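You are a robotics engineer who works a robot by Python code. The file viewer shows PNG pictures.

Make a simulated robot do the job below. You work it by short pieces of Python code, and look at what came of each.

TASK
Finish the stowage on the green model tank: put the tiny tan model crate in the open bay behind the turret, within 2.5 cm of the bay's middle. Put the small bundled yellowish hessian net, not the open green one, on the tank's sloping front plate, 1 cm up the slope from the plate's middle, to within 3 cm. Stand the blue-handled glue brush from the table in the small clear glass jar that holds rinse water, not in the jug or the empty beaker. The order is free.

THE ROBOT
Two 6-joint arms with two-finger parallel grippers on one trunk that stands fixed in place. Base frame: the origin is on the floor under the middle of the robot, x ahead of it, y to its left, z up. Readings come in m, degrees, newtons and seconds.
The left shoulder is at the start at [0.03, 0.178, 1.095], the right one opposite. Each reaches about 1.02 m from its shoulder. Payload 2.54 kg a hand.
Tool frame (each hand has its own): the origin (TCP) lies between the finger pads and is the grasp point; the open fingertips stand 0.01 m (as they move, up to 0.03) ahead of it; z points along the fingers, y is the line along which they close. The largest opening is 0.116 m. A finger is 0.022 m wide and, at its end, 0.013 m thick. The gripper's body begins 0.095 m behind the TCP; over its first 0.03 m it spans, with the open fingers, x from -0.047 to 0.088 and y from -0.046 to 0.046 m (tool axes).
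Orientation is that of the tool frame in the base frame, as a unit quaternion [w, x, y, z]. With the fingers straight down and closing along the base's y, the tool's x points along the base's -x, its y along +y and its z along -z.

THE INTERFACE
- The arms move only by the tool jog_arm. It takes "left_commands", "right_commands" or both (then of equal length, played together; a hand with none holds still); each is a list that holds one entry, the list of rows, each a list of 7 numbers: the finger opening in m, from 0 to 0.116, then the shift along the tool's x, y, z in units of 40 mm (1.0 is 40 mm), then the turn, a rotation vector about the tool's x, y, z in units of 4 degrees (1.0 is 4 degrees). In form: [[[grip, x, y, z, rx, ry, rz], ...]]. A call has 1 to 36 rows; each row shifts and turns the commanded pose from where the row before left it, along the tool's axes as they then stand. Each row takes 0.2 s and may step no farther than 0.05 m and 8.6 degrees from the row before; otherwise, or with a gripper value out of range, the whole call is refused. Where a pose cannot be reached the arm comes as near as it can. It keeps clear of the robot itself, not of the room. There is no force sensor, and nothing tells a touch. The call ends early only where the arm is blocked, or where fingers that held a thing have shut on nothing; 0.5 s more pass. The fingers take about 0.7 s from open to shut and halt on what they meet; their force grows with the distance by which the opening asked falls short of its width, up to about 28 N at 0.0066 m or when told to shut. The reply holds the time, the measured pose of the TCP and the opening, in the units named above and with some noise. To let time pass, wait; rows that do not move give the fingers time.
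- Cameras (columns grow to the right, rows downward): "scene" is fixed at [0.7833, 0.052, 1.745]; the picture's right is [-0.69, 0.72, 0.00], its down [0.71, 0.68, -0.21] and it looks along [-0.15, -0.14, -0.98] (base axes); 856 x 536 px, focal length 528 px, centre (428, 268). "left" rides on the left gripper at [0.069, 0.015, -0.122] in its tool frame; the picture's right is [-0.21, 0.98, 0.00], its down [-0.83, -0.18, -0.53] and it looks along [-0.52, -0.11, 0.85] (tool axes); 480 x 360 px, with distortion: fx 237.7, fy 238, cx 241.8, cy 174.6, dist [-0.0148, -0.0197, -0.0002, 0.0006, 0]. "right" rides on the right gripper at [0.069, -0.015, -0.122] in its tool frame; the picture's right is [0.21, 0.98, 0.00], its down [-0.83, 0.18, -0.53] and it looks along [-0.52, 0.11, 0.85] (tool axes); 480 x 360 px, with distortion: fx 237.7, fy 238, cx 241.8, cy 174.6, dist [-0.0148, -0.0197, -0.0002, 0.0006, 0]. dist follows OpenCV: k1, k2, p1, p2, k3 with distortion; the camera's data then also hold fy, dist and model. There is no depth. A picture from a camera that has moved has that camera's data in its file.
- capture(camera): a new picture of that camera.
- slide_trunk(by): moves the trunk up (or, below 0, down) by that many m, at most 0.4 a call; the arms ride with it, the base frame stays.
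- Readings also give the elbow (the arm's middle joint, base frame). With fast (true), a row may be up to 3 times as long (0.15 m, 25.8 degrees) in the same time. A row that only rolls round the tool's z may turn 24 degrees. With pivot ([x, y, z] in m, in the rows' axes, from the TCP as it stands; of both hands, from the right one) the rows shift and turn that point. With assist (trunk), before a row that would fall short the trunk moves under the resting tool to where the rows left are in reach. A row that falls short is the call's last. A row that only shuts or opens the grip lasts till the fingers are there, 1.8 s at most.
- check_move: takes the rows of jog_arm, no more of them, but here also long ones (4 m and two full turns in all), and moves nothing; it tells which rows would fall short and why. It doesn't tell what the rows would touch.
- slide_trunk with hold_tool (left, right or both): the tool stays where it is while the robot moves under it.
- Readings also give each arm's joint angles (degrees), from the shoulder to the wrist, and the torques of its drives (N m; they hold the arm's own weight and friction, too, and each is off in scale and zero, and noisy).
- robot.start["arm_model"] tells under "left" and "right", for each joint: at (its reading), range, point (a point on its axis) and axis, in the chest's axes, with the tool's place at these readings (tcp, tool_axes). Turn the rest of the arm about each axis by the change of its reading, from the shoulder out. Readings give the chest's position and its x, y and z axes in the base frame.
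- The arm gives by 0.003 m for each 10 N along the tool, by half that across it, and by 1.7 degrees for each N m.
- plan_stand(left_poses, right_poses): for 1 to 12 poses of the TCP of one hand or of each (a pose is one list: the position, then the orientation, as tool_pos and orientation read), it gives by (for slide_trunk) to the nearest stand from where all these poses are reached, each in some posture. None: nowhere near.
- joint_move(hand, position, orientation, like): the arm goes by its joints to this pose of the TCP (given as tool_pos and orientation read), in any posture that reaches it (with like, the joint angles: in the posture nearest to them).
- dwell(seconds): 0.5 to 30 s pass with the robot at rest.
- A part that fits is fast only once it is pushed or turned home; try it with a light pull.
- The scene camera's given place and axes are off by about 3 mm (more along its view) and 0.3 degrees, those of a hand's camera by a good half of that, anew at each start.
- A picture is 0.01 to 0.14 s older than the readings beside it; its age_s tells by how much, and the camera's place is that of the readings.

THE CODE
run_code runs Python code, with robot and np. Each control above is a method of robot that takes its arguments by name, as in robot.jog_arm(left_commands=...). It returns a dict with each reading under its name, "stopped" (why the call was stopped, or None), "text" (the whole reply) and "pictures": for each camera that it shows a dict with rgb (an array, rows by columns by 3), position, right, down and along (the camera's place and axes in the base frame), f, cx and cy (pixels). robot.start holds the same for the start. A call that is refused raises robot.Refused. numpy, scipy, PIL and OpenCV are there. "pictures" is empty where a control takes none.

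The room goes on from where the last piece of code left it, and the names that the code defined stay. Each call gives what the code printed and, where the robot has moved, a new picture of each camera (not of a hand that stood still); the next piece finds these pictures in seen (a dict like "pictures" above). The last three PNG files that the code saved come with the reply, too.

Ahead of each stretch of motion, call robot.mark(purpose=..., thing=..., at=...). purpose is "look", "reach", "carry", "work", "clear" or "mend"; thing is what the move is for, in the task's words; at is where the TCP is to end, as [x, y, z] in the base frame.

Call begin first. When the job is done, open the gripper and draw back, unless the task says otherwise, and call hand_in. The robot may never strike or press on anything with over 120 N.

Request:
begin()

```text
The code runs in /workdir/runs/start0.
time: 0.0
left_tool_pos: [0.4987, 0.2063, 1.0775]
left_orientation: [-0.001, 0.0, 1.0, 0.0]
left_opening: 0.116
left_joint angles: [3.4, 10.2, 0.0, 111.3, 0.0, 89.9, -3.5]
left_joint torques: [-0.41, -15.18, 0.31, -12.7, 0.09, -0.02, 0.06]
left_elbow: [0.0902, 0.1819, 1.444]
right_tool_pos: [0.4305, -0.2375, 1.0455]
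right_orientation: [0.0, 0.0, 1.0, -0.001]
right_opening: 0.1163
right_joint angles: [8.3, 2.5, 0.0, 118.5, -0.1, 89.9, -8.2]
right_joint torques: [-0.64, -11.14, -0.78, -12.98, -0.09, -0.05, -0.02]
right_elbow: [0.0432, -0.1796, 1.4466]
trunk travel left (down, up): [-0.143, 0.397]
chest position: [0.0021, 0.0007, 1.0931]
chest axes: [[1.0, -0.0002, -0.0023], [0.0002, 1.0, 0.0001], [0.0023, -0.0001, 1.0]]
at 0 s; pictures: scene, right, left
```

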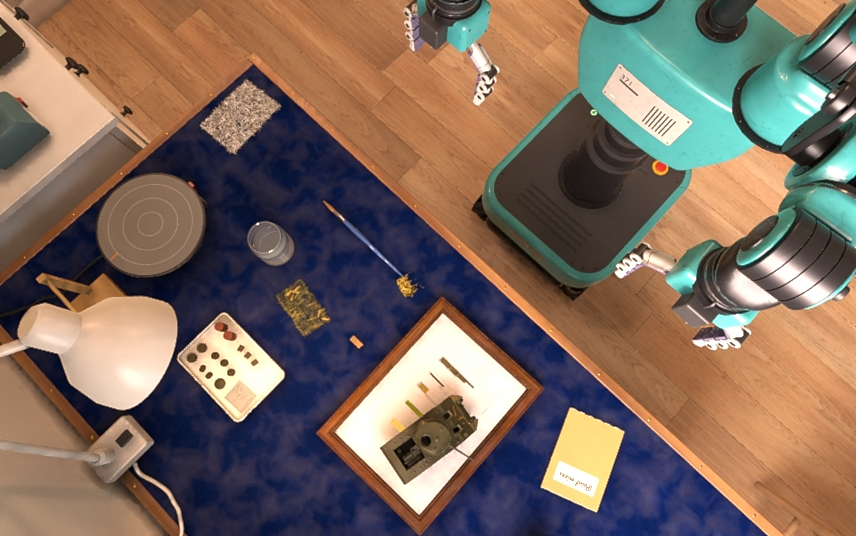

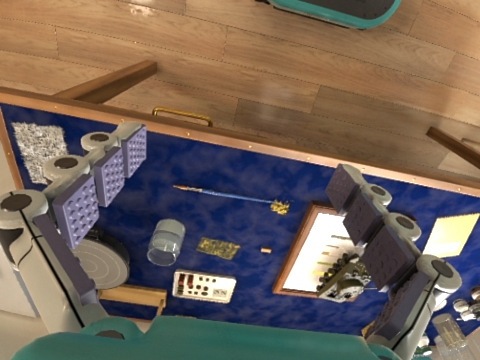

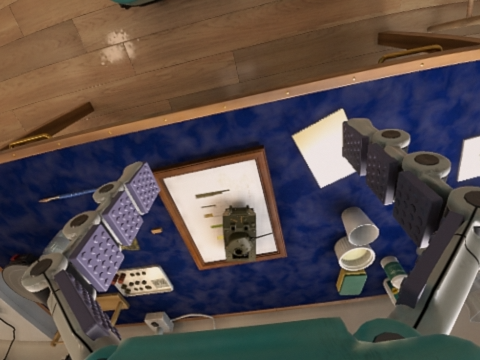

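```python
import numpy as np, cv2
from PIL import Image
S=robot.start
print(S.keys())
for k,p in S['pictures'].items():
    print(k,{a:(b if a!='rgb' else b.shape) for a,b in p.items()})
print(S['arm_model'])
def crop(p,x0,y0,x1,y1,s,name):
    im=Image.fromarray(p['rgb'] if isinstance(p,dict) else p).crop((x0,y0,x1,y1)).resize(((x1-x0)*s,(y1-y0)*s),Image.BICUBIC)
    im.save(name)
P0=S['pictures']
crop(P0['scene'],330,330,510,500,6,'a.png')
crop(P0['scene'],230,180,440,360,5,'b.png')
crop(P0['right'],130,160,400,320,4,'c.png')
```

```text
dict_keys(['stopped', 'text', 'time', 'left_tool_pos', 'left_orientation', 'left_opening', 'left_joint angles', 'left_joint torques', 'left_elbow', 'right_tool_pos', 'right_orientation', 'right_opening', 'right_joint angles', 'right_joint torques', 'right_elbow', 'trunk travel left (down, up)', 'chest position', 'chest axes', 'pictures', 'arm_model'])
scene {'position': array([0.7833, 0.052 , 1.745 ]), 'right': array([-0.6911,  0.7228,  0.    ]), 'down': array([ 0.7069,  0.6759, -0.2085]), 'along': array([-0.1507, -0.1441, -0.978 ]), 'f': 528.4, 'cx': 428.0, 'cy': 268.0, 'age_s': 0.081, 'rgb': (536, 856, 3)}
right {'position': array([ 0.36  , -0.2511,  1.1665]), 'right': array([-0.2148,  0.9766, -0.0016]), 'down': array([0.8271, 0.1827, 0.5315]), 'along': array([ 0.5194,  0.1128, -0.8471]), 'f': 237.7, 'cx': 241.8, 'cy': 174.6, 'fy': 238.0, 'dist': array([-0.0148, -0.0197, -0.0002,  0.0006,  0.    ]), 'model': 'radial', 'age_s': 0.085, 'rgb': (360, 480, 3)}
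left {'position': array([0.4306, 0.2203, 1.1989]), 'right': array([2.139e-01, 9.768e-01, 8.000e-04]), 'down': array([ 0.827 , -0.1815,  0.5321]), 'along': array([ 0.5199, -0.1132, -0.8466]), 'f': 237.7, 'cx': 241.8, 'cy': 174.6, 'fy': 238.0, 'dist': array([-0.0148, -0.0197, -0.0002,  0.0006,  0.    ]), 'model': 'radial', 'age_s': 0.076, 'rgb': (360, 480, 3)}
{'left': {'at': [3.45, 10.17, 0.0, 111.31, 0.0, 89.92, -3.46], 'range': [[-129.0, 129.0], [-52.0, 84.0], [0.0, 0.0], [28.0, 167.0], [-164.0, 164.0], [-115.0, 115.0], [-172.0, 172.0]], 'point': [[0.0279, 0.1782, -0.1624], [0.0275, 0.1782, 0.0014], [0.046, 0.1793, 0.1058], [0.089, 0.182, 0.3496], [0.3928, 0.2002, 0.2316], [0.4927, 0.2063, 0.2319], [0.4929, 0.2063, 0.1669]], 'axis': [[-0.0023, 0.0001, 1.0], [0.0, 0.0, 0.0], [0.0, 0.0, 0.0], [0.0, 0.0, 0.0], [-0.9982, -0.0602, -0.0022], [-0.0602, 0.9982, -0.0002], [-0.0036, 0.0, 1.0]], 'slides': [False, False, False, False, False, False, False], 'tcp': [0.4935, 0.2063, -0.0131], 'tool_axes': [[-1.0, 0.0002, -0.0036], [0.0002, 1.0, 0.0], [0.0036, 0.0, -1.0]]}, 'right': {'at': [8.26, 2.49, 0.0, 118.46, -0.08, 89.91, -8.23], 'range': [[-129.0, 129.0], [-52.0, 84.0], [0.0, 0.0], [28.0, 167.0], [-164.0, 164.0], [-115.0, 115.0], [-172.0, 172.0]], 'point': [[0.0279, -0.1781, -0.1624], [0.0275, -0.1781, 0.0014], [0.0318, -0.1787, 0.1074], [0.0419, -0.1803, 0.3547], [0.3263, -0.2215, 0.1998], [0.4252, -0.2359, 0.2], [0.4255, -0.236, 0.135]], 'axis': [[0.0023, -0.0001, -1.0], [0.0, 0.0, 0.0], [0.0, 0.0, 0.0], [0.0, 0.0, 0.0], [0.9896, -0.1436, 0.0022], [0.1436, 0.9896, -0.0011], [0.0037, -0.0017, -1.0]], 'slides': [False, False, False, False, False, False, False], 'tcp': [0.4261, -0.2363, -0.045], 'tool_axes': [[-1.0, 0.0005, -0.0037], [0.0005, 1.0, -0.0017], [0.0037, -0.0017, -1.0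]]}}
at 0 s; pictures: a.png, b.png, c.png
```

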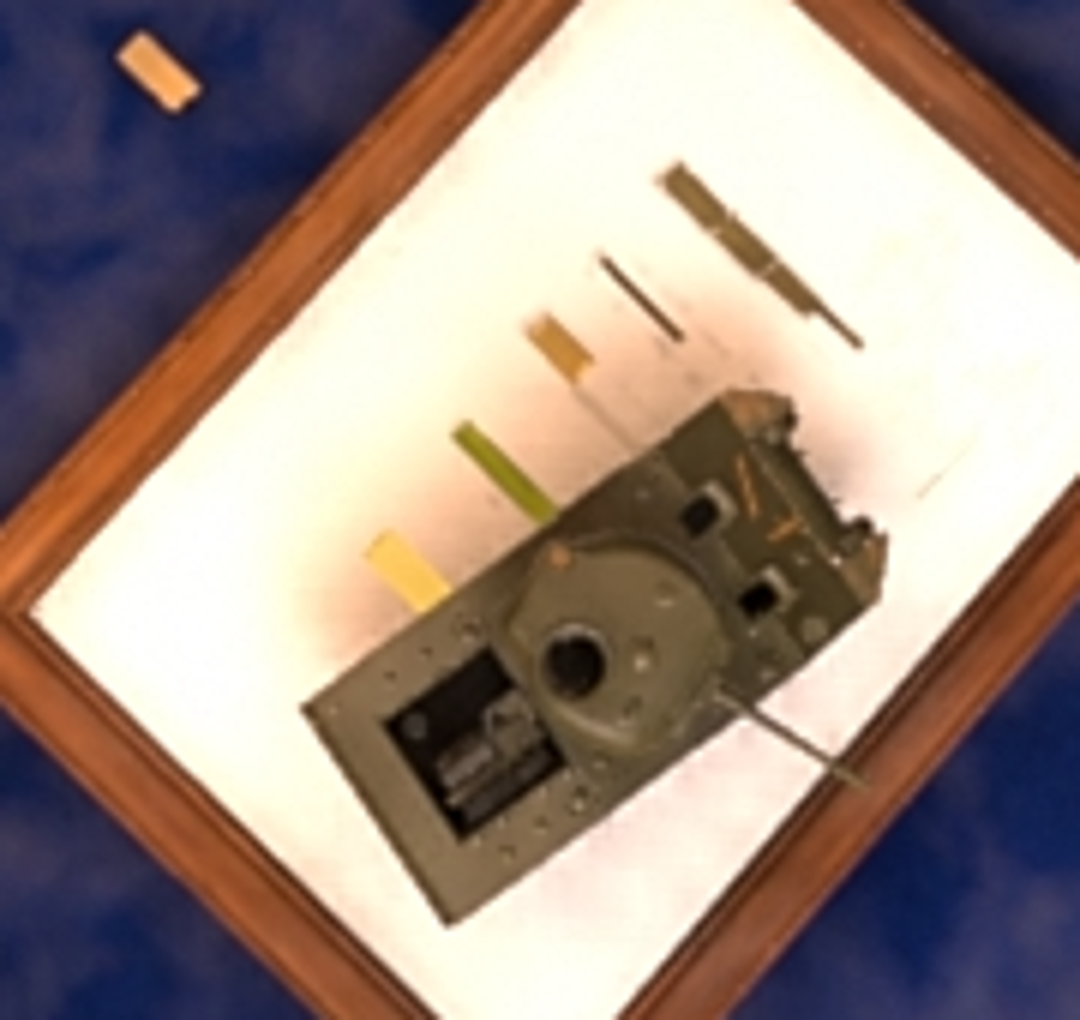

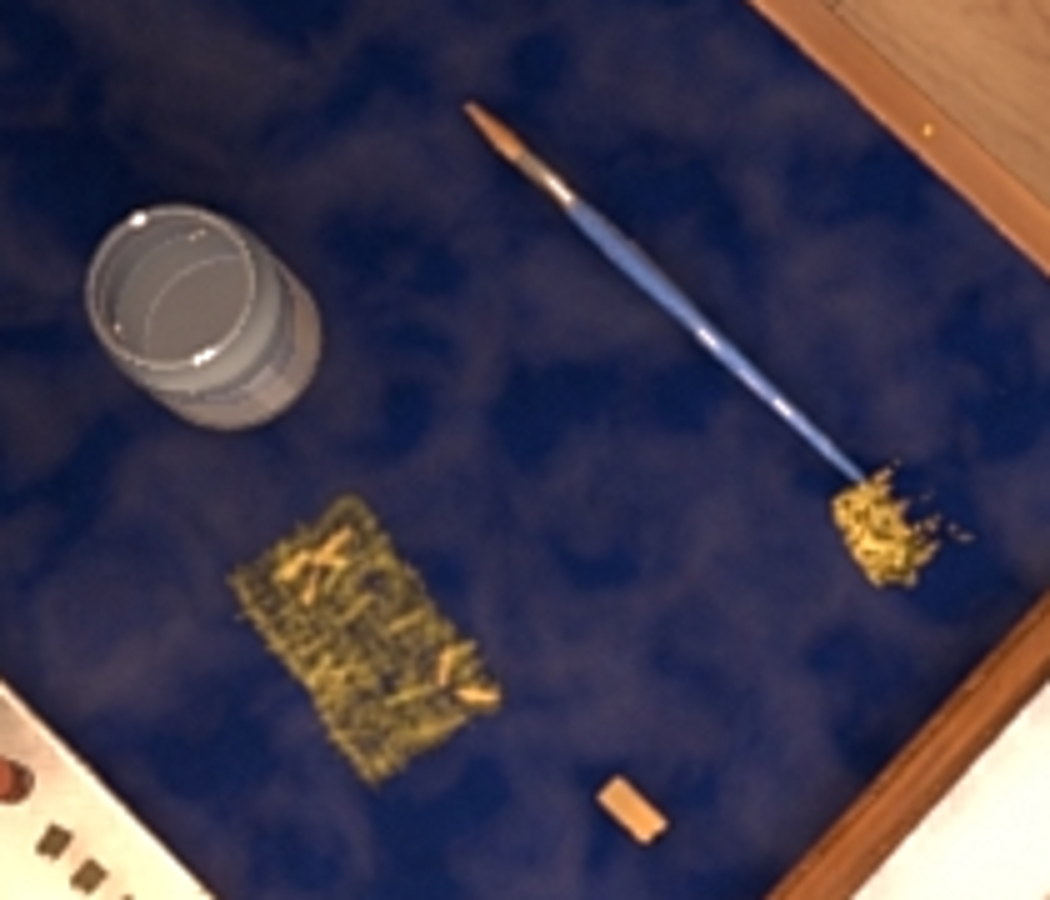

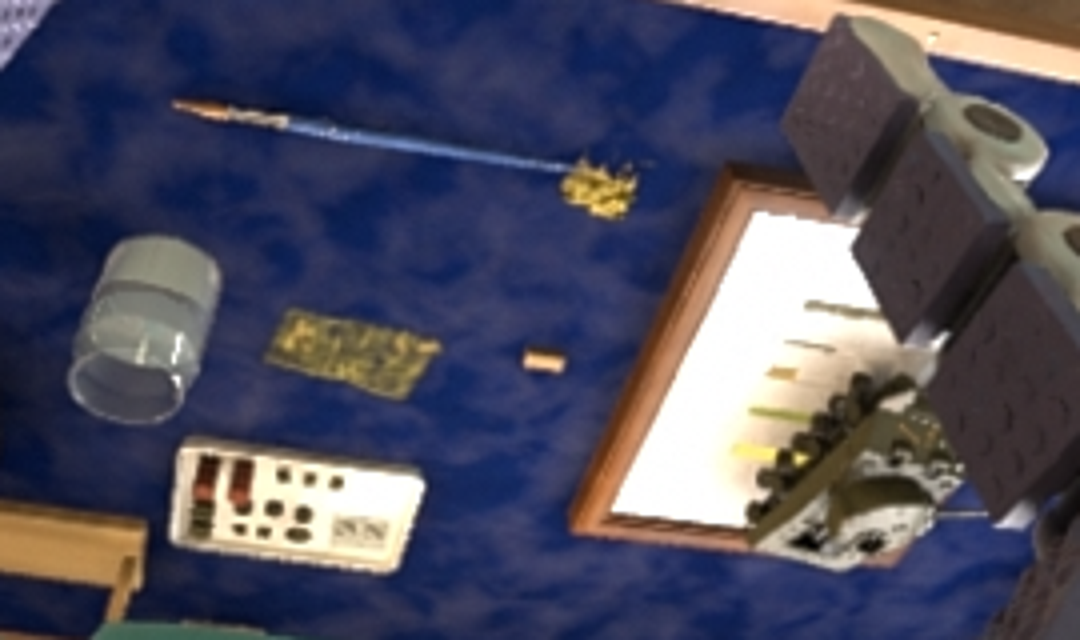

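```python
from scipy.spatial.transform import Rotation as Rot
def ray(p,u,v):
    if 'dist' in p and p['dist'] is not None:
        K=np.array([[p['f'],0,p['cx']],[0,p['fy'],p['cy']],[0,0,1.]])
        x,y=cv2.undistortPoints(np.array([[[u,v]]],float),K,np.array(p['dist']))[0,0]
    else:
        x,y=(u-p['cx'])/p['f'],(v-p['cy'])/p['f']
    d=np.array(p['along'])+x*np.array(p['right'])+y*np.array(p['down'])
    return np.array(p['position']),d/np.linalg.norm(d)
def proj(p,X):
    d=np.array(X,float)-p['position']
    c=np.array([d@p['right'],d@p['down'],d@p['along']])
    if 'dist' in p and p['dist'] is not None:
        K=np.array([[p['f'],0,p['cx']],[0,p['fy'],p['cy']],[0,0,1.]])
        return cv2.projectPoints(c[None],np.zeros(3),np.zeros(3),K,np.array(p['dist']))[0][0,0]
    return np.array([p['cx']+p['f']*c[0]/c[2],p['cy']+p['f']*c[1]/c[2]])
def onz(p,u,v,z):
    o,d=ray(p,u,v); return o+d*(z-o[2])/d[2]
def tri(*obs):
    A=np.zeros((3,3));b=np.zeros(3);rs=[]
    for p,u,v in obs:
        o,d=ray(p,u,v);M=np.eye(3)-np.outer(d,d);A+=M;b+=M@o;rs.append((o,M))
    X=np.linalg.solve(A,b)
    return X.round(4),[round(float(np.linalg.norm(M@(X-o))),4) for o,M in rs]
np.set_printoptions(precision=4,suppress=True)
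def avgcap(cam,n=6):
    ps=[robot.capture(camera=cam)['pictures'][cam] for i in range(n)]
    p=dict(ps[-1]); p['rgb']=np.mean([q['rgb'] for q in ps],axis=0).round().astype(np.uint8)
    for k in ['position','right','down','along']: p[k]=np.mean([q[k] for q in ps],axis=0)
    return p
sc0=avgcap('scene');r0=avgcap('right');l0=avgcap('left')
def cA(x,y,x0,y0,s): return (x0+(x+.5)/s-.5,y0+(y+.5)/s-.5)
B=lambda x,y:(sc0,)+cA(x,y,230,180,5)
C=lambda x,y:(r0,)+cA(x,y,130,160,4)
print('brush tip',tri(B(467,104),C(173,104)))
print('ferrule end',tri(B(573,203),C(288,123)))
print('crate',tri(B(632,810),C(545,361)))
print('net',tri(B(884,533),C(598,188)))
print('greennet c',tri(B(350,494),C(288,310)),tri(B(375,784),C(404,399)))
print('jar rim',tri(B(170,287),C(127,385)))
crop(l0,110,130,310,300,5,'a.png')
crop(r0,260,190,400,310,7,'b.png')
crop(sc0,300,280,560,536,4,'c.png')
```

```text
brush tip (array([ 0.6744, -0.3359,  0.7515]), [0.0028, 0.0028])
ferrule end (array([ 0.6735, -0.2752,  0.7523]), [0.0038, 0.0038])
crate (array([ 0.8229, -0.0906,  0.7549]), [0.0037, 0.0037])
net (array([ 0.6826, -0.0973,  0.7495]), [0.003, 0.003])
greennet c (array([ 0.8142, -0.2556,  0.7525]), [0.002, 0.002]) (array([ 0.8838, -0.1692,  0.7502]), [0.002, 0.002])
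jar rim (array([ 0.8046, -0.3325,  0.8306]), [0.0022, 0.0022])
at 0 s; pictures: a.png, b.png, c.png
```

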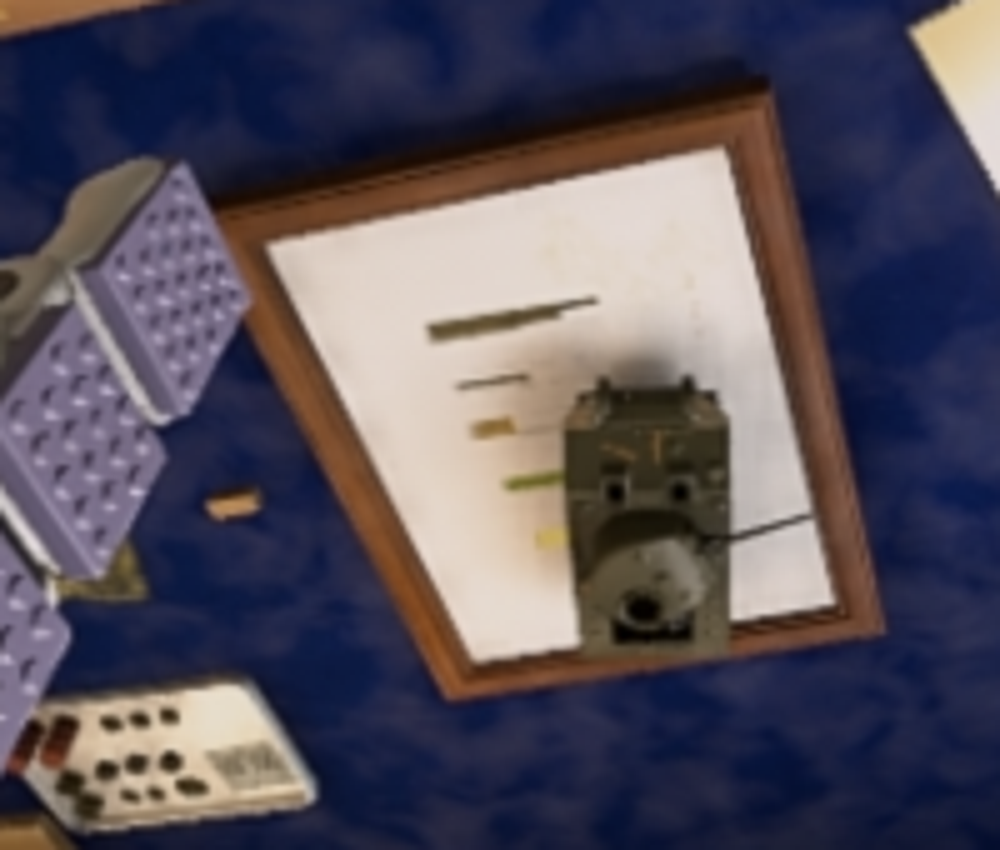

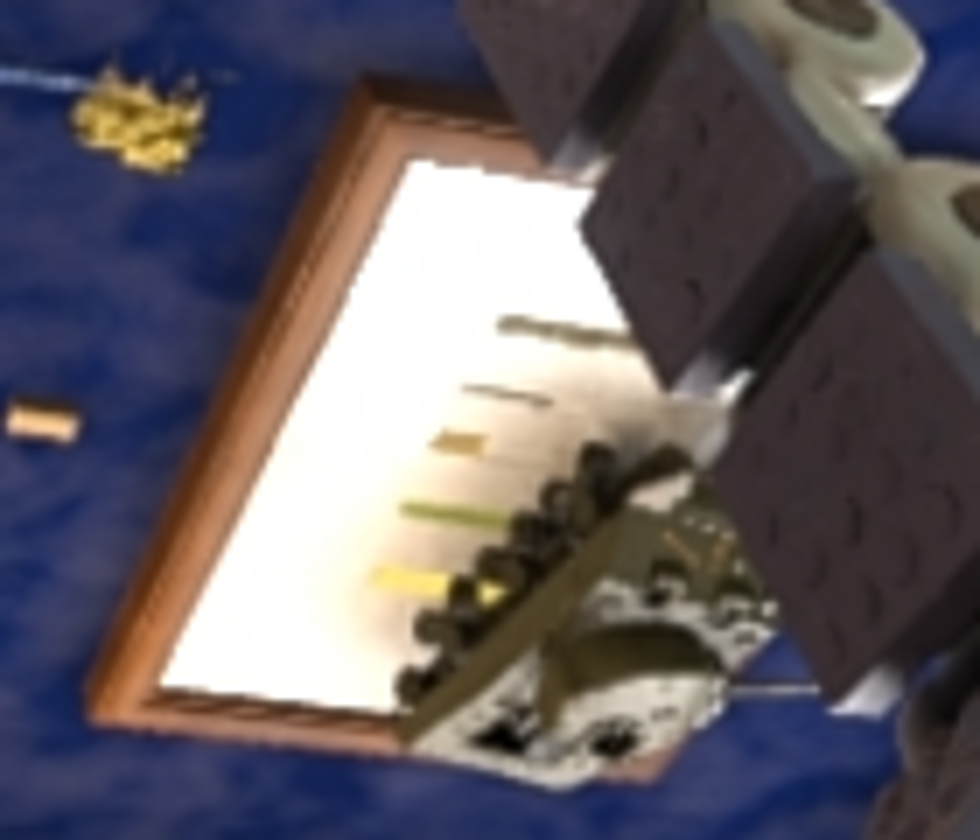

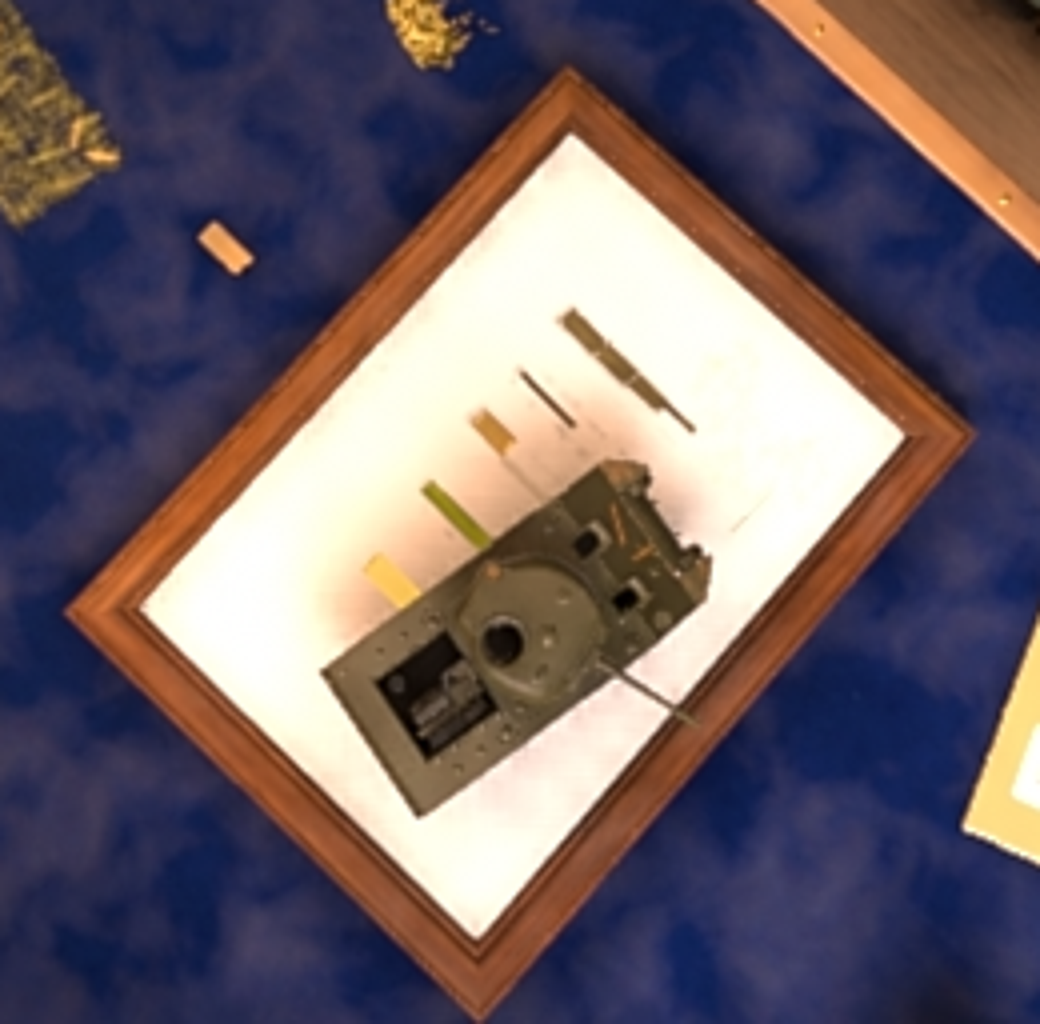

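```python
A=lambda x,y:(sc0,)+cA(x,y,330,330,6)
L=lambda x,y:(l0,)+cA(x,y,110,130,5)
R=lambda x,y:(r0,)+cA(x,y,260,190,7)
D=lambda x,y:(sc0,)+cA(x,y,300,280,4)
print('hatch R',tri(A(700,515),L(616,492)),tri(A(700,515),L(616,492),R(662,590)))
print('hatch L',tri(A(757,598),L(681,493)))
print('cupola',tri(A(575,664),L(641,608)),tri(A(575,664),L(641,608),R(612,740)))
print('bay rear R',tri(A(385,720),L(613,642)))
print('bay rear L',tri(A(461,838),L(692,642)))
print('rear R',tri(A(303,710),L(584,657)),tri(A(303,710),L(584,657),R(408,750)))
print('rear L',tri(A(449,925),L(727,655)))
print('paper corners',tri(D(571,133),L(266,244),R(413,160)),tri(D(906,436),L(724,149)),tri(D(476,938),L(835,602)),tri(D(139,608),L(474,664),R(160,683)))
print('frame',tri(D(66,612),L(449,700),R(88,718)),tri(D(482,1022),L(884,632)))
print('crate',tri(B(632,810),C(545,361),L(233,505)))
print('T tool',tri(A(795,524),L(658,436)))
print('tool',tri(A(747,485),L(620,449),R(682,548)))
crop(sc0,420,385,490,445,14,'a.png')
crop(l0,212,198,272,268,14,'b.png')
crop(sc0,375,415,445,490,14,'c.png')
```

```text
hatch R (array([0.8043, 0.1163, 0.8087]), [0.0016, 0.0016]) (array([0.8006, 0.1187, 0.8111]), [0.0051, 0.0014, 0.0058])
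hatch L (array([0.8098, 0.1443, 0.8098]), [0.0025, 0.0025])
cupola (array([0.8563, 0.1167, 0.8315]), [0.0012, 0.0012]) (array([0.8535, 0.1185, 0.8335]), [0.0038, 0.0006, 0.004])
bay rear R (array([0.9062, 0.0903, 0.807 ]), [0.0015, 0.0015])
bay rear L (array([0.9141, 0.1284, 0.8073]), [0.0021, 0.0021])
rear R (array([0.921 , 0.0715, 0.8017]), [0.0012, 0.0012]) (array([0.9172, 0.0743, 0.8053]), [0.0049, 0.0004, 0.0051])
rear L (array([0.9335, 0.1426, 0.8026]), [0.0023, 0.0023])
paper corners (array([ 0.6724, -0.0108,  0.7602]), [0.0044, 0.0, 0.0044]) (array([0.6704, 0.1933, 0.7562]), [0.0021, 0.0021]) (array([0.9591, 0.1997, 0.758 ]), [0.0028, 0.0028]) (array([ 0.9611, -0.0039,  0.7619]), [0.0039, 0.0015, 0.0049])
frame (array([ 0.9851, -0.0266,  0.7651]), [0.0029, 0.0014, 0.0034]) (array([0.9798, 0.2233, 0.7659]), [0.0024, 0.0024])
crate (array([ 0.8222, -0.0912,  0.7562]), [0.0034, 0.0041, 0.0011])
T tool (array([0.7875, 0.1391, 0.795 ]), [0.0019, 0.0019])
tool (array([0.7858, 0.1233, 0.8022]), [0.0049, 0.0007, 0.0044])
at 0 s; pictures: a.png, b.png, c.png
```

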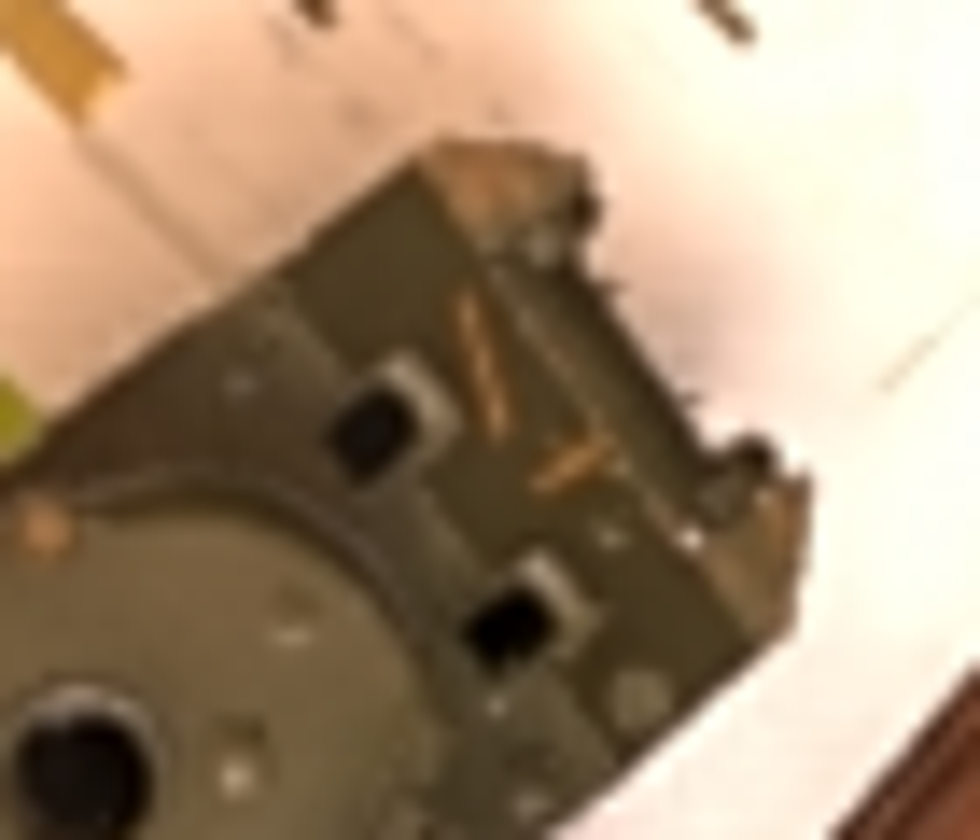

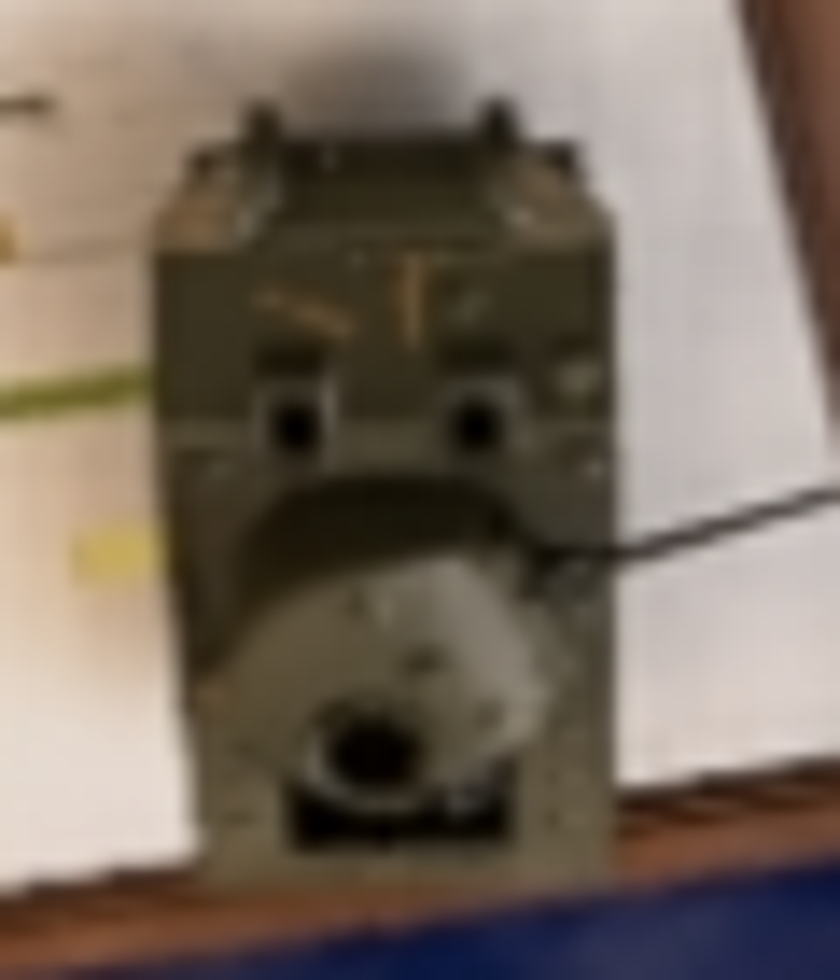

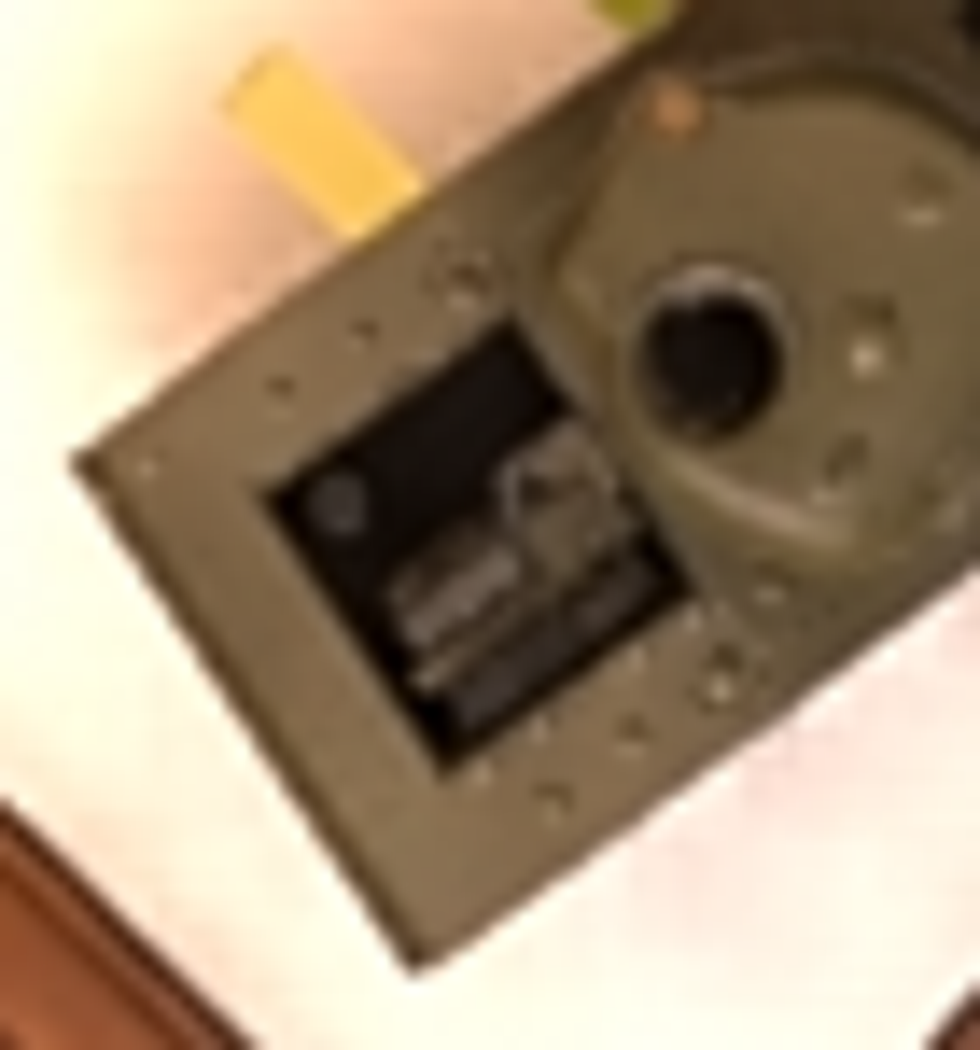

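```python
from scipy.spatial.transform import Slerp
from scipy.optimize import least_squares
def q2R(q): return Rot.from_quat([q[1],q[2],q[3],q[0]]).as_matrix()
def R2q(M):
    q=Rot.from_matrix(M).as_quat(); return [float(q[3]),float(q[0]),float(q[1]),float(q[2])]
def Rz(a): return Rot.from_euler('z',a,degrees=True).as_matrix()
def Ry(a): return Rot.from_euler('y',a,degrees=True).as_matrix()
def Rx(a): return Rot.from_euler('x',a,degrees=True).as_matrix()
RD=np.diag([-1.,1,-1])
def ori(yaw,tilt=0): return Rz(yaw)@Ry(-tilt)@RD
AM={}
for h in ['left','right']:
    m=S['arm_model'][h]; ax=np.array(m['axis']); ax[1]=ax[5]; ax[3]=ax[5]
    AM[h]=dict(at=np.array(m['at']),pt=np.array(m['point']),ax=ax,tcp=np.array(m['tcp']),R=np.array(m['tool_axes']).T,rng=np.array(m['range']))
chest=np.array(S['chest position'])
def fk(h,q):
    m=AM[h];Rr=np.eye(3);t=np.zeros(3)
    for i in range(7):
        if i==2: continue
        Ri=Rot.from_rotvec(m['ax'][i]*np.radians(q[i]-m['at'][i])).as_matrix()
        t=t+Rr@(m['pt'][i]-Ri@m['pt'][i]);Rr=Rr@Ri
    return chest+Rr@m['tcp']+t,Rr@m['R']
def ik(h,p,M,q0):
    def f(q):
        a,b=fk(h,q); return np.r_[(a-p)*5,Rot.from_matrix(b.T@M).as_rotvec(),q[2]*1e-2]
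    r=least_squares(f,np.array(q0,float)); return r.x,np.linalg.norm(r.fun)
cmd={h:[np.array(S[h+'_tool_pos']),q2R(S[h+'_orientation']),0.116] for h in ['left','right']}
last=S
def seg(a,b,n,ease=True):
    sl=Slerp([0,1],Rot.from_matrix([a[1],b[1]]));out=[]
    for i in range(1,n+1):
        s=i/n
        if ease: s=0.5*s+0.5*(3*s*s-2*s**3)
        out.append([np.array(a[0])*(1-s)+np.array(b[0])*s,sl(min(s,1)).as_matrix(),a[2]*(1-s)+b[2]*s])
    return out
def torows(a,poses):
    rows=[];p,M=a[0],a[1]
    for q,N,g in poses:
        rows.append([float(np.clip(g,0,0.116))]+list(map(float,M.T@(q-p)/0.04))+list(map(float,np.degrees(Rot.from_matrix(M.T@N).as_rotvec())/4)))
        p,M=q,N
    return rows
def trace(h,poses,q0=None,every=3):
    q=last[h+'_joint angles'] if q0 is None else q0
    for i,(p,M,g) in enumerate(poses):
        q,e=ik(h,p,M,q)
        if i%every==0 or i==len(poses)-1: print(i,np.round(p,3),q.round(0),round(e,4))
    return q
def go(h,poses,**kw):
    global last,chest
    rows=torows(cmd[h],poses)
    r=robot.jog_arm(**{h+'_commands':[rows]},**kw)
    cmd[h]=list(poses[-1]);last=r;chest=np.array(r['chest position'])
    p=np.array(r[h+'_tool_pos']);M=q2R(r[h+'_orientation'])
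    print('stopped',r['stopped'],'t',r['time'],'pos',p,'err',p-cmd[h][0],'rot err',np.degrees(Rot.from_matrix(M@cmd[h][1].T).as_rotvec()).round(2),'open',r[h+'_opening'])
    print(' q',r[h+'_joint angles'],'tau',r[h+'_joint torques'],'chest',r['chest position'])
    return r
def chk(h,poses,a=None):
    rows=torows(cmd[h] if a is None else a,poses);ar=np.array(rows)
    print('max step',np.linalg.norm(ar[:,1:4],axis=1).max()*.04,np.linalg.norm(ar[:,4:],axis=1).max()*4,len(rows))
    print(robot.check_move(**{h+'_commands':[rows]})['text'])
G=[np.array([0.674,-0.206,0.79]),ori(-90),0.03]
print(G[1])
q=trace('right',seg(cmd['right'],G,14),every=7)
def horiz(az,up=True):
    z=np.array([np.cos(np.radians(az)),np.sin(np.radians(az)),0]);x=np.array([0,0,1. if up else -1.]);return np.c_[x,np.cross(z,x),z]
for az in [-30,0,20,35,50]:
    print('az',az)
    U=[np.array([0.79,-0.34,0.99]),horiz(az),0];V=[np.array([0.79,-0.34,0.885]),horiz(az),0]
    trace('right',seg(G,U,16)+seg(U,V,4),q,every=4)
E=lambda x,y:(sc0,)+cA(x,y,375,415,14)
bay=[onz(*E(*c),0.807) for c in [(262,494),(445,773),(697,592),(510,318)]];print(np.array(bay),np.mean(bay,0))
crop(sc0,342,328,372,358,24,'a.png');crop(sc0,240,212,304,276,14,'b.png');crop(r0,140,212,196,272,14,'c.png')
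```

```text
[[-0.  1.  0.]
 [ 1.  0.  0.]
 [ 0.  0. -1.]]
0 [ 0.441 -0.236  1.035] [  8.   6.  -0. 117.  -0.  88.  -4.] 0.0
7 [ 0.574 -0.219  0.895] [ 4. 36. -0. 99. -0. 76. 49.] 0.0
13 [ 0.674 -0.206  0.79 ] [ 3. 59. -0. 75.  0. 77. 87.] 0.0
az -30
0 [ 0.678 -0.211  0.797] [ 4. 57. -0. 78.  2. 73. 89.] 0.0
4 [ 0.706 -0.242  0.844] [10. 47. -0. 93. 17. 47. 96.] 0.0
8 [ 0.741 -0.283  0.906] [ 12.  44.   0. 105.  66.  13.  76.] 0.0
12 [ 0.774 -0.321  0.962] [  8.  49.  -0. 103. 206.  24. -35.] 0.0
16 [ 0.79  -0.34   0.969] [  4.  55.  -0.  95. 224.  39. -37.] 0.0
19 [ 0.79  -0.34   0.885] [  4.  67.   0.  90. 220.  43. -32.] 0.0
az 0
0 [ 0.678 -0.211  0.797] [ 4. 58. -0. 77.  3. 74. 88.] 0.0
4 [ 0.706 -0.242  0.844] [12. 50. -0. 87. 23. 58. 87.] 0.0
8 [ 0.741 -0.283  0.906] [19. 47. -0. 96. 62. 39. 74.] 0.0
12 [ 0.774 -0.321  0.962] [ 20.  49.  -0.  99. 117.  32.  44.] 0.0
16 [ 0.79  -0.34   0.969] [ 17.  55.  -0.  97. 148.  35.  27.] 0.0
19 [ 0.79  -0.34   0.885] [ 17.  66.  -0.  92. 152.  40.  22.] 0.0
az 20
0 [ 0.678 -0.211  0.797] [ 4. 58.  0. 76.  3. 75. 87.] 0.0
4 [ 0.706 -0.242  0.844] [13. 53. -0. 82. 25. 65. 83.] 0.0
8 [ 0.741 -0.283  0.906] [22. 52.  0. 87. 58. 56. 74.] 0.0
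12 [ 0.774 -0.321  0.962] [25. 55. -0. 89. 93. 51. 64.] 0.0
16 [ 0.79  -0.34   0.969] [ 25.  59.  -0.  88. 113.  50.  56.] 0.0
19 [ 0.79  -0.34   0.885] [ 25.  70.   0.  82. 117.  53.  50.] 0.0
az 35
0 [ 0.678 -0.211  0.797] [ 4. 58. -0. 76.  3. 76. 87.] 0.0
4 [ 0.706 -0.242  0.844] [14. 55.  0. 78. 25. 71. 81.] 0.0
8 [ 0.741 -0.283  0.906] [24. 56. -0. 78. 55. 68. 75.] 0.0
12 [ 0.774 -0.321  0.962] [28. 61. -0. 77. 84. 66. 72.] 0.0
16 [ 0.79  -0.34   0.969] [28. 65.  0. 75. 99. 65. 69.] 0.0
19 [ 0.79  -0.34   0.885] [ 28.  76.   0.  68. 101.  66.  64.] 0.0
az 50
0 [ 0.678 -0.211  0.797] [ 4. 59. -0. 75.  3. 76. 86.] 0.0
4 [ 0.706 -0.242  0.844] [14. 58. -0. 73. 25. 77. 80.] 0.0
8 [ 0.741 -0.283  0.906] [24. 62. -0. 67. 53. 81. 77.] 0.0
12 [ 0.774 -0.321  0.962] [29. 69.  0. 60. 79. 82. 80.] 0.0
16 [ 0.79  -0.34   0.969] [30. 75.  0. 56. 92. 80. 80.] 0.0
19 [ 0.79  -0.34   0.885] [30. 86.  0. 47. 92. 80. 77.] 0.0
[[0.9066 0.0886 0.807 ]
 [0.9142 0.1268 0.807 ]
 [0.8784 0.1343 0.807 ]
 [0.8713 0.0961 0.807 ]] [0.8926 0.1114 0.807 ]
at 0 s; pictures: a.png, b.png, c.png
```

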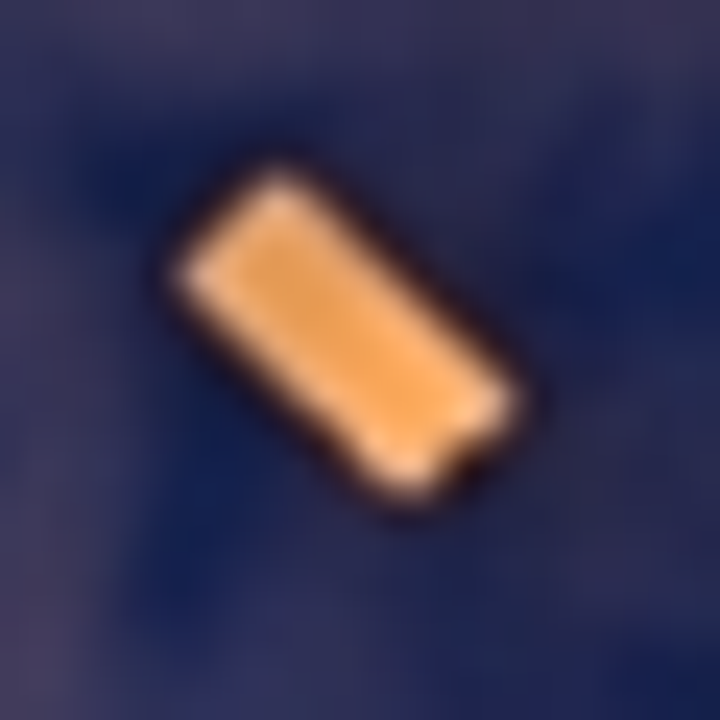

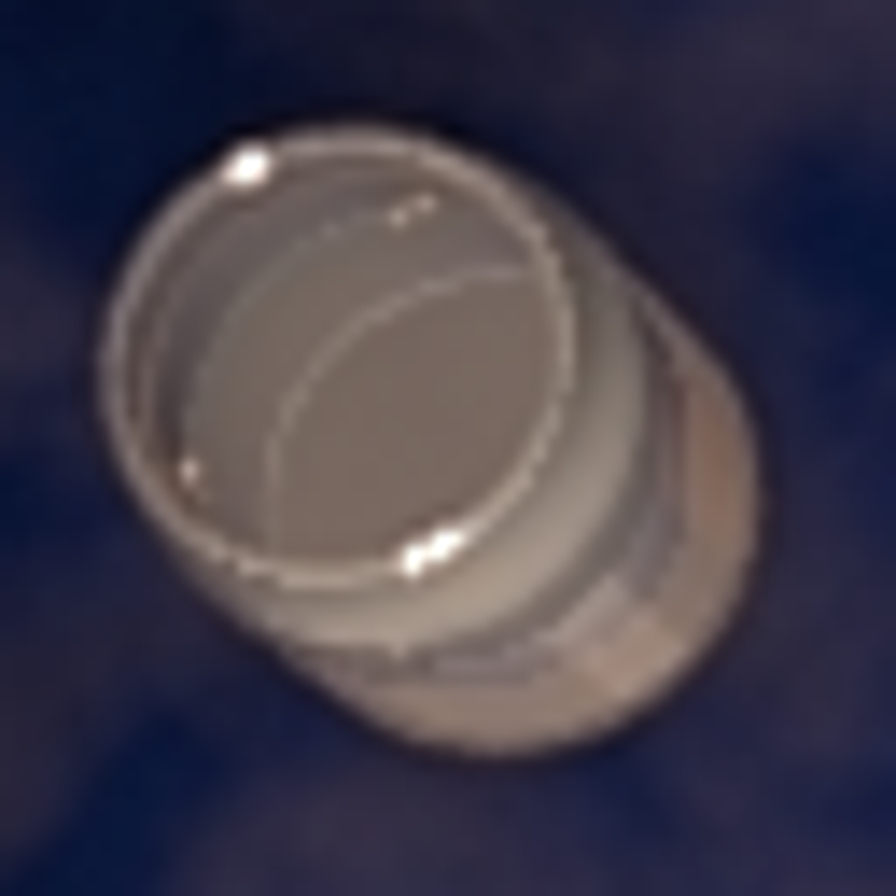

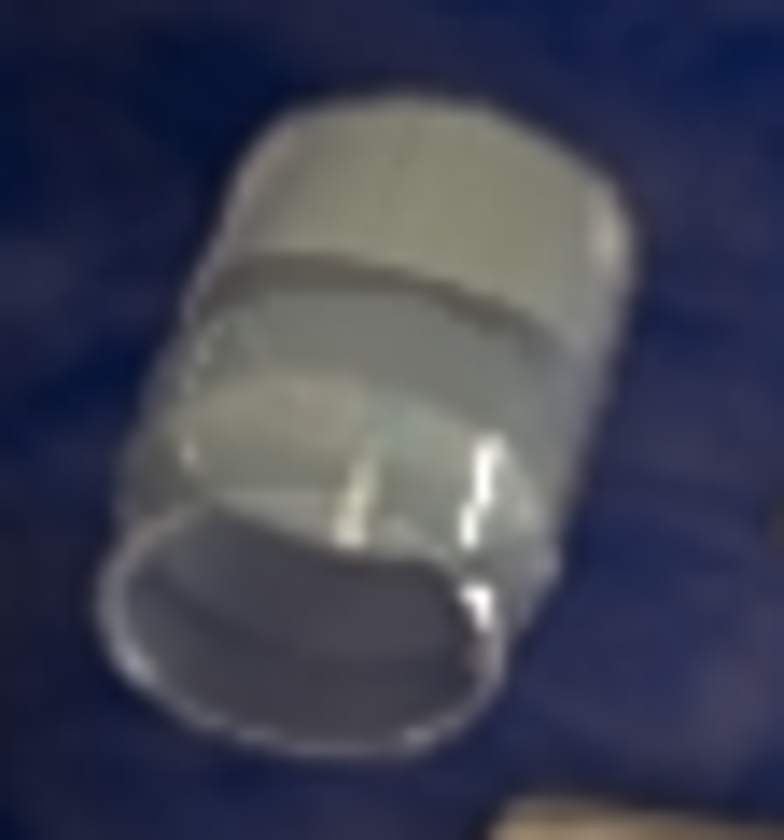

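```python
def bez(a,b,ctrl,n,rs=(0,1),gs=(0,1)):
    sl=Slerp([0,1],Rot.from_matrix([a[1],b[1]]));out=[]
    pts=[np.array(a[0],float)]+[np.array(c,float) for c in ctrl]+[np.array(b[0],float)]
    for i in range(1,n+1):
        s=i/n; s=0.5*s+0.5*(3*s*s-2*s**3)
        P=pts
        while len(P)>1: P=[P[k]*(1-s)+P[k+1]*s for k in range(len(P)-1)]
        r=float(np.clip((s-rs[0])/(rs[1]-rs[0]),0,1));g=float(np.clip((s-gs[0])/(gs[1]-gs[0]),0,1))
        out.append([P[0],sl(r).as_matrix(),a[2]*(1-g)+b[2]*g])
    return out
T=[np.array([0.674,-0.205,0.825]),ori(-90),0.026]
ps=bez(cmd['right'],T,[[0.65,-0.208,0.98]],15)
chk('right',ps)
robot.mark(purpose='reach',thing='blue-handled glue brush',at=[0.674,-0.205,0.78])
r=go('right',ps)
r1=avgcap('right');r1pose=(np.array(r['right_tool_pos']),q2R(r['right_orientation']),r['right_opening'])
crop(r1,0,0,480,360,3,'a.png')
```

```text
max step 0.02904969748093557 7.493338103732738 15
every row is in reach
stopped None t 4.3 pos [ 0.6742 -0.2041  0.8269] err [0.0002 0.0009 0.0019] rot err [0.08 0.24 0.16] open 0.0264
 q [2.3, 56.6, 0.0, 130.8, 0.1, 90.0, 87.5] tau [-0.53, -27.01, -0.93, -11.47, -0.01, -0.11, -0.05] chest [0.0036, -0.0001, 1.094]
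at 4 s; pictures: scene, right, a.png
```

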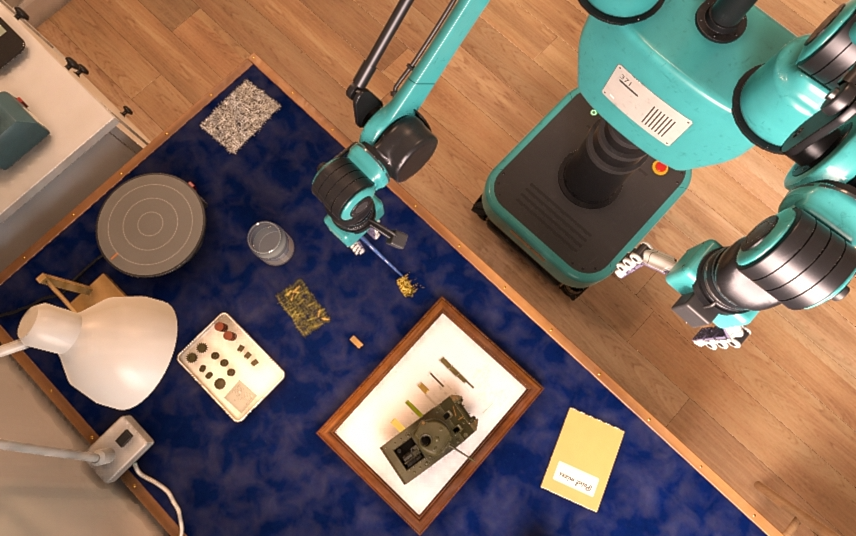

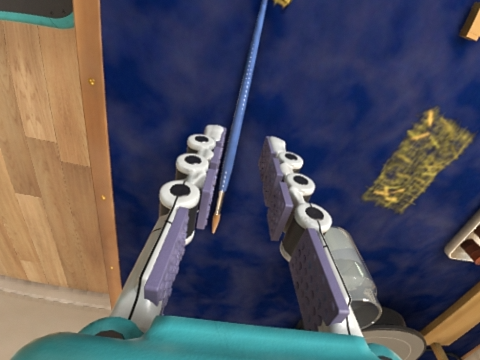

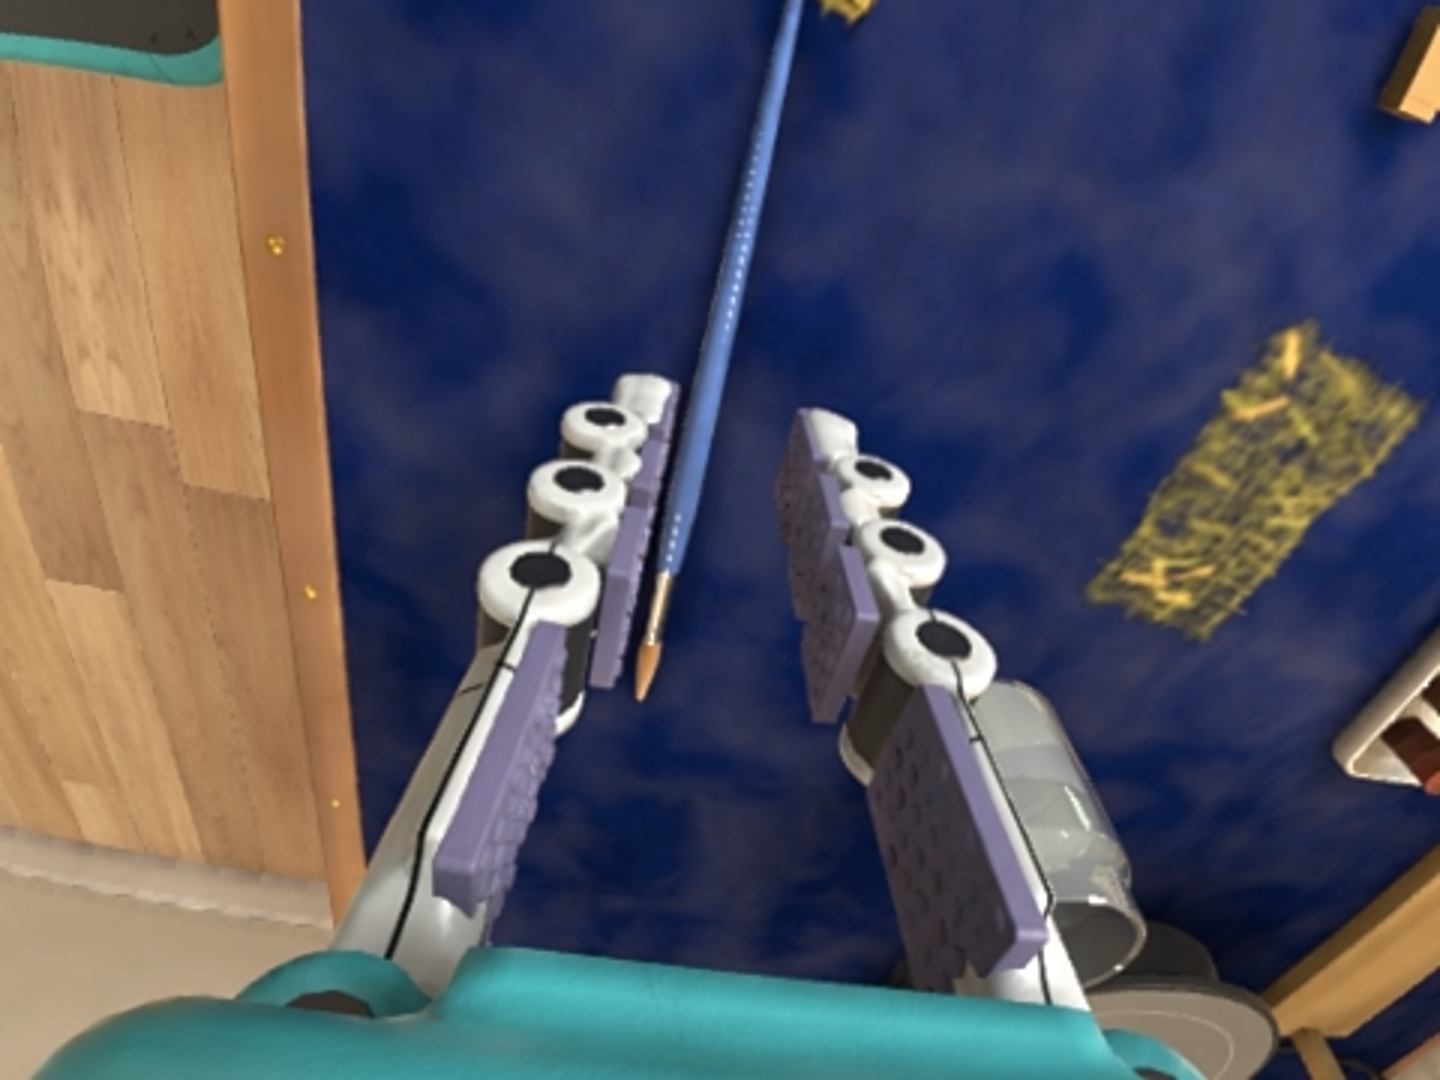

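```python
def fk(h,q):
    m=AM[h];Rr=np.eye(3);t=np.zeros(3)
    pa=m['ax'][5]
    u=m['pt'][3]-m['pt'][1];f=m['pt'][4]-m['pt'][3]
    sh=Rot.from_rotvec(pa*np.radians(q[1]-m['at'][1])).apply(u)-u+Rot.from_rotvec(pa*np.radians(q[3]-m['at'][3])).apply(f)-f
    for i in [0,4,5,6]:
        Ri=Rot.from_rotvec(m['ax'][i]*np.radians(q[i]-m['at'][i])).as_matrix()
        t=t+Rr@(m['pt'][i]-Ri@m['pt'][i]);Rr=Rr@Ri
        if i==0: t=t+Rr@sh
    return chest+Rr@m['tcp']+t,Rr@m['R']
print(fk('right',last['right_joint angles']))
rr=robot.capture(camera='right');print(rr['text'])
r1pose=(np.array(rr['right_tool_pos']),q2R(rr['right_orientation']),rr['right_opening']) if 'right_tool_pos' in rr else r1pose
def intool(p,pose):
    q=dict(p);M=pose[1]
    q['position']=M.T@(p['position']-pose[0])
    for k in ['right','down','along']: q[k]=M.T@p[k]
    return q
rt=intool(r1,r1pose);print(rt['position'],rt['right'],rt['down'],rt['along'])
F=lambda x,y:(r1,)+cA(x,y,0,0,3)
print('tip',tri(F(641,701),C(173,104)),tri(F(641,701),B(467,104)))
print('ferrule',tri(F(667,574),C(288,123)),tri(F(667,574),B(573,203)))
crop(r1,190,110,300,200,10,'a.png')
crop(r0,110,110,370,220,5,'b.png')
crop(sc0,330,140,470,280,7,'c.png')
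```

```text
(array([ 0.6736, -0.2038,  0.8332]), array([[-0.0035,  1.    ,  0.0024],
       [ 1.    ,  0.0035,  0.0017],
       [ 0.0016,  0.0024, -1.    ]]))
taken
[ 0.0698 -0.0162 -0.1209] [ 0.2165  0.9762 -0.0017] [-0.8258  0.1822 -0.5338] [-0.5208  0.1169  0.8457]
tip (array([ 0.6693, -0.3325,  0.7581]), [0.001, 0.001]) (array([ 0.6726, -0.3396,  0.7513]), [0.0024, 0.0024])
ferrule (array([ 0.6683, -0.2722,  0.7585]), [0.0014, 0.0014]) (array([ 0.6718, -0.2825,  0.7447]), [0.0021, 0.0021])
at 4 s; pictures: a.png, b.png, c.png
```

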